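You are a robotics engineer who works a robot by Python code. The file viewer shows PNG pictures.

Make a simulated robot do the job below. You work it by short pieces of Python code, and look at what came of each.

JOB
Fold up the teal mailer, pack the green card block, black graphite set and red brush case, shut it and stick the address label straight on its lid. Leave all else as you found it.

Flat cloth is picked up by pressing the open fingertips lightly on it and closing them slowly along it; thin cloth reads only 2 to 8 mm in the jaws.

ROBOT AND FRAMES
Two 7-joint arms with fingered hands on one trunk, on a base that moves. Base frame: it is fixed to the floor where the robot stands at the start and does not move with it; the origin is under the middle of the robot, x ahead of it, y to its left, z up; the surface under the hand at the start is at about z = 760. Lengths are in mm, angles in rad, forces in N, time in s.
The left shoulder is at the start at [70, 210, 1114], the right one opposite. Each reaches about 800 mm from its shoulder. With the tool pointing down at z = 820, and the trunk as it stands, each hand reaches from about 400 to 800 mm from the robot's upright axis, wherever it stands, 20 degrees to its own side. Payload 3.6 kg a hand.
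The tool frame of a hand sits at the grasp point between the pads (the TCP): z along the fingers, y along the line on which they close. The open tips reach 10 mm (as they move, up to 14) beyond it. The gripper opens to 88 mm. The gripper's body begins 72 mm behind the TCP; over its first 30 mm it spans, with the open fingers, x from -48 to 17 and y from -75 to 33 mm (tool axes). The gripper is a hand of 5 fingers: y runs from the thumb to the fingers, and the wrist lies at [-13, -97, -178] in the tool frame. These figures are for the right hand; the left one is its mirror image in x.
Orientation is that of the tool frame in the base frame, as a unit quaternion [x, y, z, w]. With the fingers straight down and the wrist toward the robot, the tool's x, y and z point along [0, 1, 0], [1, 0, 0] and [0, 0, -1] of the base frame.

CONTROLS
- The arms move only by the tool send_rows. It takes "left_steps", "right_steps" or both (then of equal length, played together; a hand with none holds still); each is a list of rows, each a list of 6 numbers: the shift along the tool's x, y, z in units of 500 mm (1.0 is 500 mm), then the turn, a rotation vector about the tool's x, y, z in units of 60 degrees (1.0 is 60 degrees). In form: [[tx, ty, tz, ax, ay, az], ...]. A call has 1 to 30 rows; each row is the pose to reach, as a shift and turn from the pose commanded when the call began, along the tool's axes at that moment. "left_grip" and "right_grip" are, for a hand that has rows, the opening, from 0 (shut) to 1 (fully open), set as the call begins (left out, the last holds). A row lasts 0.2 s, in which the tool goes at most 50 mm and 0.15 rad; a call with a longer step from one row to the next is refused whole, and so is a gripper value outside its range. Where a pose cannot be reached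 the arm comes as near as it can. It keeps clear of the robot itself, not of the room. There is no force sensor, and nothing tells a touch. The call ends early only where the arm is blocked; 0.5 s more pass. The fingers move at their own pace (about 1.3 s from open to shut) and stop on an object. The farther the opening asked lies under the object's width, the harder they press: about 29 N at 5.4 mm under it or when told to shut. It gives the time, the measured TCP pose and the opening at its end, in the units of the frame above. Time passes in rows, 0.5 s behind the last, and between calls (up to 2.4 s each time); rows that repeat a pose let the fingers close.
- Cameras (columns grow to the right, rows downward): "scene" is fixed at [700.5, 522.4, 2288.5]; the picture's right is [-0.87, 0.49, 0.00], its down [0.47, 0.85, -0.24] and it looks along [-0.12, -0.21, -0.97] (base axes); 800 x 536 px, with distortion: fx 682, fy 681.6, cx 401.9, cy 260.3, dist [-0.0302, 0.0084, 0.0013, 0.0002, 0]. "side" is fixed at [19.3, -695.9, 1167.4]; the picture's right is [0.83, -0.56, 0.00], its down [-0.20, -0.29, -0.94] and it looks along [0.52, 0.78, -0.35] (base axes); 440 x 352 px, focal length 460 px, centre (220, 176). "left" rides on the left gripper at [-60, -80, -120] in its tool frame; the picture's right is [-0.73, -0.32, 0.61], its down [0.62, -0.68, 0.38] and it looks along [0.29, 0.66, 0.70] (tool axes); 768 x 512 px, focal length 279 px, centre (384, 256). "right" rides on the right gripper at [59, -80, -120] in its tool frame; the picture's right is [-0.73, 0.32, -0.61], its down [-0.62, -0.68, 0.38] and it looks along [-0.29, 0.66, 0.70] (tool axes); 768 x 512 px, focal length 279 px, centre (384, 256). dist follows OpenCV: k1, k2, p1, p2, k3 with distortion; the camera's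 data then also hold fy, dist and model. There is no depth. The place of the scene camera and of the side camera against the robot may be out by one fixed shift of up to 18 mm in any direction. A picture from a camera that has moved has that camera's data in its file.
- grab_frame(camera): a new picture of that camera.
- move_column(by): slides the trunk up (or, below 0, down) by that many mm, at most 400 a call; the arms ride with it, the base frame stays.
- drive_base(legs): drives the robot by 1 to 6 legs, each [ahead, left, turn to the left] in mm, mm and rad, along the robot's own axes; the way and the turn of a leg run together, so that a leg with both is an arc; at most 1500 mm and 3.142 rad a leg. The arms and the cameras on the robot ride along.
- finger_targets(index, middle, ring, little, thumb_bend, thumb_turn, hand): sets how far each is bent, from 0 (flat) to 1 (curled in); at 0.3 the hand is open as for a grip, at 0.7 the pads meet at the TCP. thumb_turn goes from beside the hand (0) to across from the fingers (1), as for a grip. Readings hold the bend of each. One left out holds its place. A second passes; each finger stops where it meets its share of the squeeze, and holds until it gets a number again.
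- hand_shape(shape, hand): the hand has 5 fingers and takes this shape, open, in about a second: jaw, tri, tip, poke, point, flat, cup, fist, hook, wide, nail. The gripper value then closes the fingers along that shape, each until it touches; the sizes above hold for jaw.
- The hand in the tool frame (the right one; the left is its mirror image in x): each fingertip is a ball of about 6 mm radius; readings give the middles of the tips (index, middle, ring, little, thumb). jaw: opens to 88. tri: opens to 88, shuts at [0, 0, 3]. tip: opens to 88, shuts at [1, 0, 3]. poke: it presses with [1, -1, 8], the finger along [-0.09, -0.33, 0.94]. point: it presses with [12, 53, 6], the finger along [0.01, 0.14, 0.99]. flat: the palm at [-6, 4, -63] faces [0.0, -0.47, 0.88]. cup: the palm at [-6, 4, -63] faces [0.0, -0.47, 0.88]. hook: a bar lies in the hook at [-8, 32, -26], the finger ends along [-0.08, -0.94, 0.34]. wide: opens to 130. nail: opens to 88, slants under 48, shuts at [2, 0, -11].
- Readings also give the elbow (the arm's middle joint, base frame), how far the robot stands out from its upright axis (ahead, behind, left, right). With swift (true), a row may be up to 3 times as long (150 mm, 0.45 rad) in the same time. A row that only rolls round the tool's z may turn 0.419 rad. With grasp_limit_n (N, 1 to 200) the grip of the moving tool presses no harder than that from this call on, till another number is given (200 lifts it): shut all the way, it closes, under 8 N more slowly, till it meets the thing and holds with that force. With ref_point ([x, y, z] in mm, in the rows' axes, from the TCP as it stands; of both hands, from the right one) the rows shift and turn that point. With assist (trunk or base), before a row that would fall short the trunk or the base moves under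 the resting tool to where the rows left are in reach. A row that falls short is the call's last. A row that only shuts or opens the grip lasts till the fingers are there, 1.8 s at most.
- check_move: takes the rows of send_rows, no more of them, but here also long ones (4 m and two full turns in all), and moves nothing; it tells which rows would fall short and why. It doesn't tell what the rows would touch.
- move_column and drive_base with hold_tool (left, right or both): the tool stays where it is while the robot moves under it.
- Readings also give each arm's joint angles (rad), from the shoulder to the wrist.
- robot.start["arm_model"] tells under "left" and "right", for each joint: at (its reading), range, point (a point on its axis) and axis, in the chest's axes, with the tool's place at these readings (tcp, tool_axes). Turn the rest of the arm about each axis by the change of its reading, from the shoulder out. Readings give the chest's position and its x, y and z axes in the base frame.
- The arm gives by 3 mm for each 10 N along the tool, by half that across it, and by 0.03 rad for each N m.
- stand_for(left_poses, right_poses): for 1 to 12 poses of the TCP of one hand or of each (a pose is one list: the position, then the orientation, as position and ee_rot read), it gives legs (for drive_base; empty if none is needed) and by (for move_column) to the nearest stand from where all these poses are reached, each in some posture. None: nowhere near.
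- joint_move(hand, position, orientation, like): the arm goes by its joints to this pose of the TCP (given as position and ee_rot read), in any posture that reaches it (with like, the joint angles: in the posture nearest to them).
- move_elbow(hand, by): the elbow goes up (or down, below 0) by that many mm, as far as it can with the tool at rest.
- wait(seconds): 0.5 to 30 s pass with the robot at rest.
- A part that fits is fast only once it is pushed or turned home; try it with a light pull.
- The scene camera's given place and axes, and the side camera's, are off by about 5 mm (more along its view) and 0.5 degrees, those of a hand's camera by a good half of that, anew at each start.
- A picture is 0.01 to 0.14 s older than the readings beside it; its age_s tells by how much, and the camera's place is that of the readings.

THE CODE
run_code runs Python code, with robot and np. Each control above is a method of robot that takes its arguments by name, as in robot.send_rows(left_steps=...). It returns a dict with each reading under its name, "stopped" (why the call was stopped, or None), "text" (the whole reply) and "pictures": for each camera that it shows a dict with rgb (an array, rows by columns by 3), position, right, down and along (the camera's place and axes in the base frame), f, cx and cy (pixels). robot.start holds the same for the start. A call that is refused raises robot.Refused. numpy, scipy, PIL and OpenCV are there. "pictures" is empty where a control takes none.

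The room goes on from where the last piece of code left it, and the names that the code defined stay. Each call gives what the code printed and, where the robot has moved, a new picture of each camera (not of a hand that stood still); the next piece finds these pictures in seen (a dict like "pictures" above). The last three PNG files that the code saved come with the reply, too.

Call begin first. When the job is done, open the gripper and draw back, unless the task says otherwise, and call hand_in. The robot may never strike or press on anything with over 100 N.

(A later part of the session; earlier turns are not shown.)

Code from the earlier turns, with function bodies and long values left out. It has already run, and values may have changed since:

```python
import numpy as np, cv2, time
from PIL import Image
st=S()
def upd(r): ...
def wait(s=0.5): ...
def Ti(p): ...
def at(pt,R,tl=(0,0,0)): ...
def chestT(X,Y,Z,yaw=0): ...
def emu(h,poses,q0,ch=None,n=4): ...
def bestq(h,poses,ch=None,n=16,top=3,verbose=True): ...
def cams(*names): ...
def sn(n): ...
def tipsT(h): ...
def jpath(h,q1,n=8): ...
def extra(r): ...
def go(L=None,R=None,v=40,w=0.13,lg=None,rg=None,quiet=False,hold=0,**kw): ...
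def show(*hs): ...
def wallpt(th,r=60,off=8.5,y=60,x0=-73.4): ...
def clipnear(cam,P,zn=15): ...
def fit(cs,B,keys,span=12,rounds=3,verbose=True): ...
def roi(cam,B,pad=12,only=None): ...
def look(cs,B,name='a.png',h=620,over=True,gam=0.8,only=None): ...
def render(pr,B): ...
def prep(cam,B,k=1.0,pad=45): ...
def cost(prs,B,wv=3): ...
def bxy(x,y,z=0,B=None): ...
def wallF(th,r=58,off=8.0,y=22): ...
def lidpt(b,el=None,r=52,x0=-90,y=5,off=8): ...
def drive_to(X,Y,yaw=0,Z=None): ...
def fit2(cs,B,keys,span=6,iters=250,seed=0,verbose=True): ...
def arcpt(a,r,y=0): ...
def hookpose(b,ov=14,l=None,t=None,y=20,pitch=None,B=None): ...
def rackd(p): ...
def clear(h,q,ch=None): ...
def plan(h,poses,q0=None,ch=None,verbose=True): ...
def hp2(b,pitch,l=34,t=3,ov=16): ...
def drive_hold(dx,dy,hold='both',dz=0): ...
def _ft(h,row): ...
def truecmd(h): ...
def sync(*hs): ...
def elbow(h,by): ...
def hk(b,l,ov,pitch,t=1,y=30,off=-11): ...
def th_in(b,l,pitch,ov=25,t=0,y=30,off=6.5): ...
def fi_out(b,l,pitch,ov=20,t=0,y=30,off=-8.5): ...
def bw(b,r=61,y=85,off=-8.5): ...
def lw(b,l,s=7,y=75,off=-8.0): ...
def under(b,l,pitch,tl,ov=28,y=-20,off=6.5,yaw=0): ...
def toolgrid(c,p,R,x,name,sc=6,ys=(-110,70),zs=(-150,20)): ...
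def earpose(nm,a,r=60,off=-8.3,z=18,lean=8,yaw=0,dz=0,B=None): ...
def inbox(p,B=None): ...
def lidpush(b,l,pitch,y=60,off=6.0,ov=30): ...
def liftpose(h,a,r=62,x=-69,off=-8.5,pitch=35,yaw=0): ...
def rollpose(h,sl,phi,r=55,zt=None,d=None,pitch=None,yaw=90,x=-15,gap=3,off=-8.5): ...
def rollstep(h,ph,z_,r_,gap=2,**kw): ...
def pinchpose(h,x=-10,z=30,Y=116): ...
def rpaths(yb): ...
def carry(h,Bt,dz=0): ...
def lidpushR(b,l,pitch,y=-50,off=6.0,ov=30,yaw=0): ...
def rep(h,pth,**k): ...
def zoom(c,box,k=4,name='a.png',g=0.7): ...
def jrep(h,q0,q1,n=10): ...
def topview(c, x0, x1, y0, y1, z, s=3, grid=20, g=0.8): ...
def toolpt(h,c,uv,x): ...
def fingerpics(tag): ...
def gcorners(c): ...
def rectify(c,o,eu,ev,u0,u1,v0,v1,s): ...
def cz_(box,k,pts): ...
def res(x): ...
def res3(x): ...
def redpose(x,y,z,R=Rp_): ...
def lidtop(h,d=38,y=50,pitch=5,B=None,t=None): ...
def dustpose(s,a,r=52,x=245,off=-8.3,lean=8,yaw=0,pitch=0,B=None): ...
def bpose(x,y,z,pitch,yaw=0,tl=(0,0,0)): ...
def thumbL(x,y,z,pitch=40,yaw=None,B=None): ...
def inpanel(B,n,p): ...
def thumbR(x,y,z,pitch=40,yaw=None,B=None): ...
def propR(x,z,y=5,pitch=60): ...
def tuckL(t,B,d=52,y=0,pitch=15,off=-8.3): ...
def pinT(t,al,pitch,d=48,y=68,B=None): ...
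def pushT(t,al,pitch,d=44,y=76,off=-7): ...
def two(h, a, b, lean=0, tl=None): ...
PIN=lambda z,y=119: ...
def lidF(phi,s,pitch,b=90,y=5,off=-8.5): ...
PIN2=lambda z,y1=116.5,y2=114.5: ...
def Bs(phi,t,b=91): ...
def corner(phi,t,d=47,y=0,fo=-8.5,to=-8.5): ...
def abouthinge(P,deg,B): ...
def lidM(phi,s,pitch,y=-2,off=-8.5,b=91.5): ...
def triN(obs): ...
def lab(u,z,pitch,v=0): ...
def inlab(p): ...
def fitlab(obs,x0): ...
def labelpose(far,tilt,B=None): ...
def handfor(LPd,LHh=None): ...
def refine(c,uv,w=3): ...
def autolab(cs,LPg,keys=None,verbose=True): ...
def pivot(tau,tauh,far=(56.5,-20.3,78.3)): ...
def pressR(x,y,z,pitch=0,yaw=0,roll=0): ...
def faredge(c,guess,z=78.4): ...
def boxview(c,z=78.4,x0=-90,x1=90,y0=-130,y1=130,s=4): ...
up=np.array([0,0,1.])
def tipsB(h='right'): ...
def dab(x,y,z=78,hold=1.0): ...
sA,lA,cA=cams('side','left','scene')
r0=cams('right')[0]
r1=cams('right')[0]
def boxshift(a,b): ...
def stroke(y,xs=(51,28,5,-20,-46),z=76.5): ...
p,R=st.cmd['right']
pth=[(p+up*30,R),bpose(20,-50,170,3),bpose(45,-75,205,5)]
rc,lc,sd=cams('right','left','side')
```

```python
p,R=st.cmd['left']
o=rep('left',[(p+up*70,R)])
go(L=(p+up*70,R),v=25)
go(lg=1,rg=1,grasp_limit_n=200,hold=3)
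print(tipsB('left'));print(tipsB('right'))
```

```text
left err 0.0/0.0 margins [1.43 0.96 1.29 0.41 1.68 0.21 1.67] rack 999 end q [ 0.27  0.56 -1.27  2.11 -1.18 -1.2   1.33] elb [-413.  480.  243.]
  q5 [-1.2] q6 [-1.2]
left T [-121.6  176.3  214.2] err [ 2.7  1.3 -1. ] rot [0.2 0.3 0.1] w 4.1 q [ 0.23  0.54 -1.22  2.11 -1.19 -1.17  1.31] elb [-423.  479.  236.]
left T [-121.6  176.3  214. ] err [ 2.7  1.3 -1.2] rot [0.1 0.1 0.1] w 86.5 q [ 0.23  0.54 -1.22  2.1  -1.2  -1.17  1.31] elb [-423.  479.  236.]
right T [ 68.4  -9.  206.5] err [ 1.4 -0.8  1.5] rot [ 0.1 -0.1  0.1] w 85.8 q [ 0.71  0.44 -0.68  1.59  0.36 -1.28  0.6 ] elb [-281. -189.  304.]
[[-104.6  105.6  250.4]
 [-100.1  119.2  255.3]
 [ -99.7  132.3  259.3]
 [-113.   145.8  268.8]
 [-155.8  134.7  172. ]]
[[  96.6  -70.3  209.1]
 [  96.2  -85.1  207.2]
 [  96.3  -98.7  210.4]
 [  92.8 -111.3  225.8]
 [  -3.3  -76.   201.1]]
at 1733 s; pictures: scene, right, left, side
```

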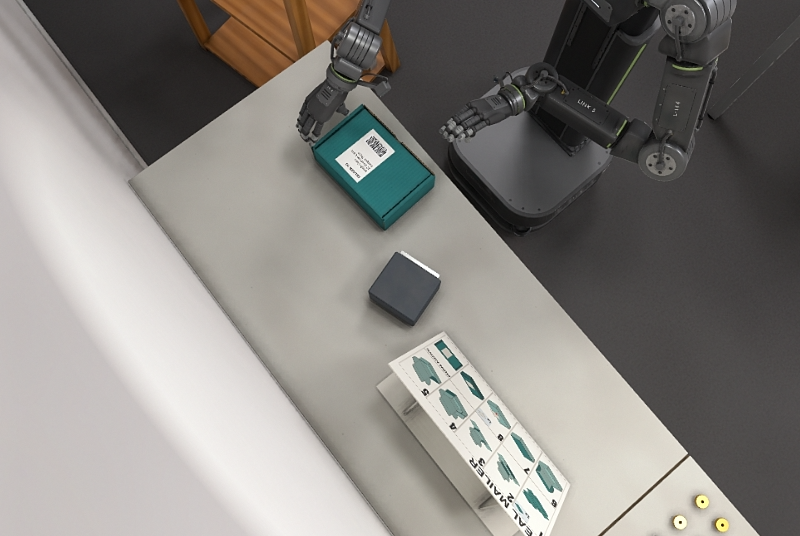

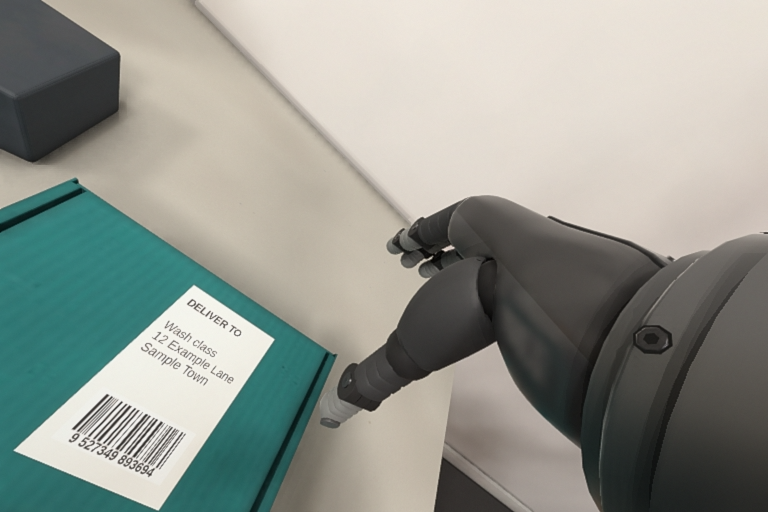

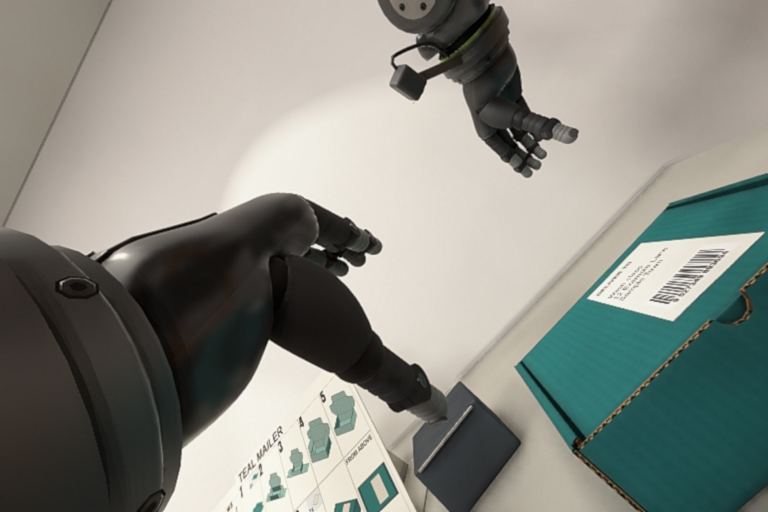

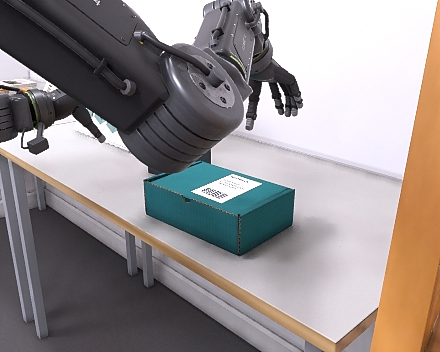

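```python
r=upd(robot.drive_base(legs=[[-150,0,0]])); print(extra(r))
wait(8); sync(); print('chest',Ti(st.last['chest position'])); show()
sc,sd,rc,lc=cams('scene','side','right','left')
s0=robot.start['pictures']
Image.fromarray(np.vstack([s0['scene']['rgb'],sc['rgb']])).save('a.png')
Image.fromarray(np.hstack([s0['side']['rgb'],sd['rgb']])).save('b.png')
zoom(sd,(130,140,310,260),5,'c.png');
```

```text
[]
chest [-709.88  127.43  505.3 ]
left T [-276.7  172.4  212.4] err [-0.7  0.4 -1.7] rot [ 0.  -0.1  0.1] w 86.5 q [ 0.23  0.54 -1.22  2.1  -1.2  -1.17  1.31] elb [-577.  473.  239.]
right T [-85.5 -11.7 208.2] err [0.6 0.  0.5] rot [ 0.   0.1 -0. ] w 82.5 q [ 0.71  0.44 -0.68  1.59  0.36 -1.28  0.6 ] elb [-437. -193.  304.]
at 1743 s; pictures: scene, right, left, side, a.png, b.png, c.png
```

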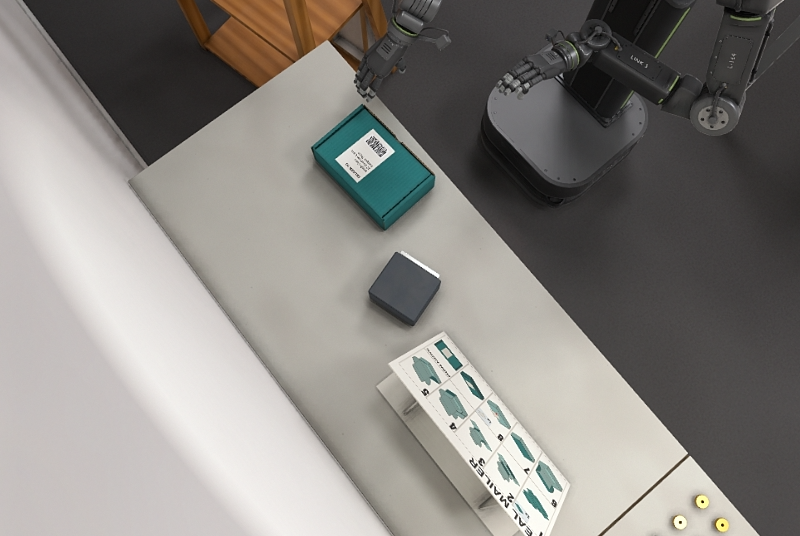

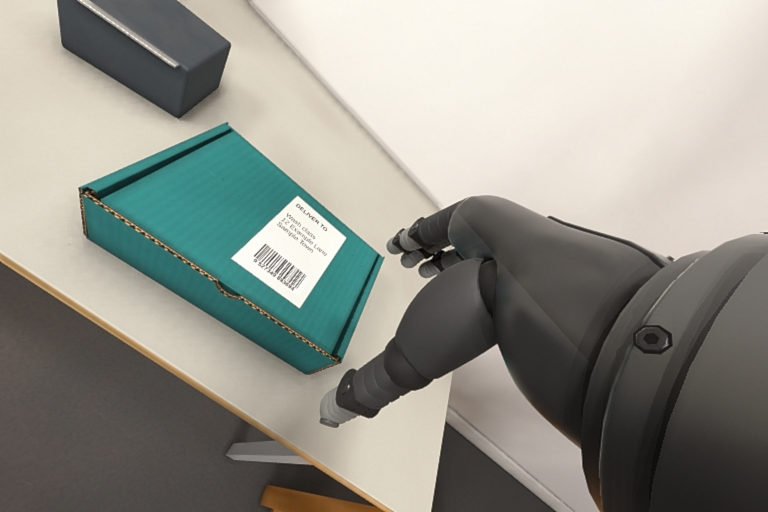

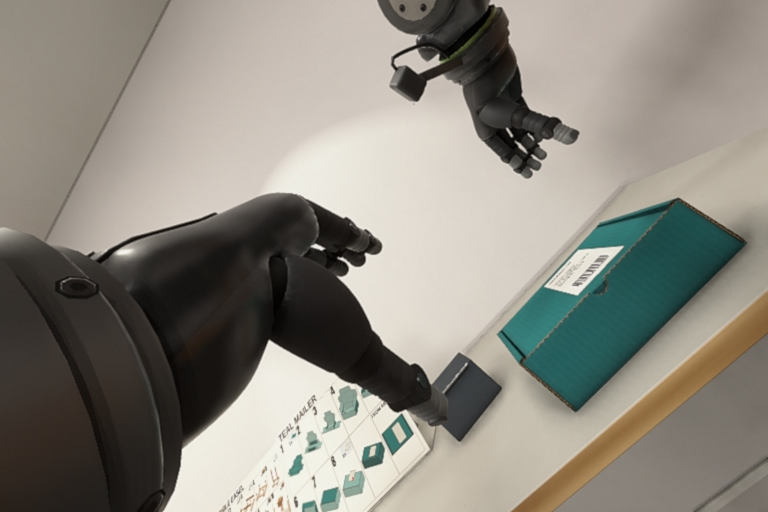

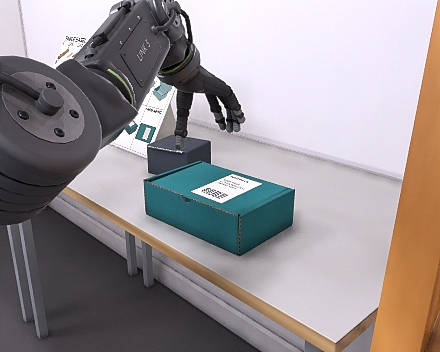

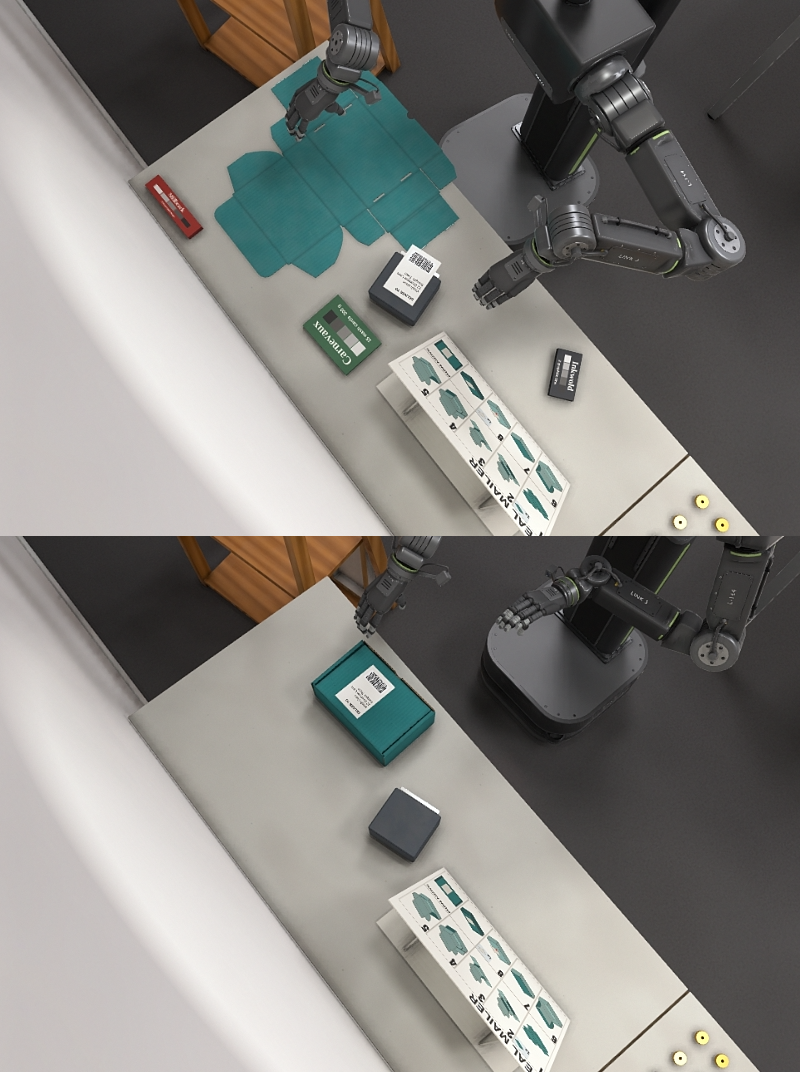

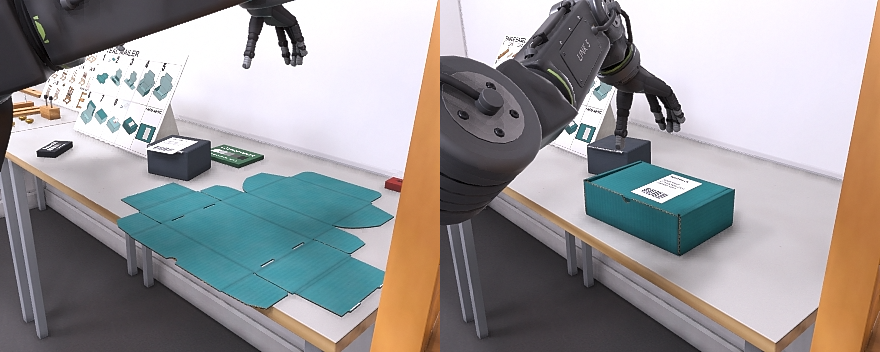

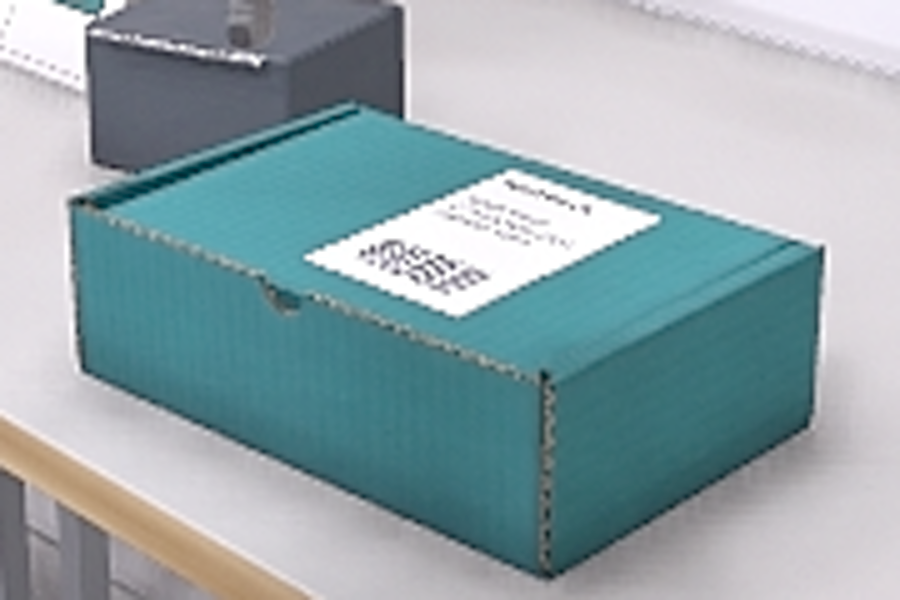

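Request:
hand_in()

```text
Handed in.
```

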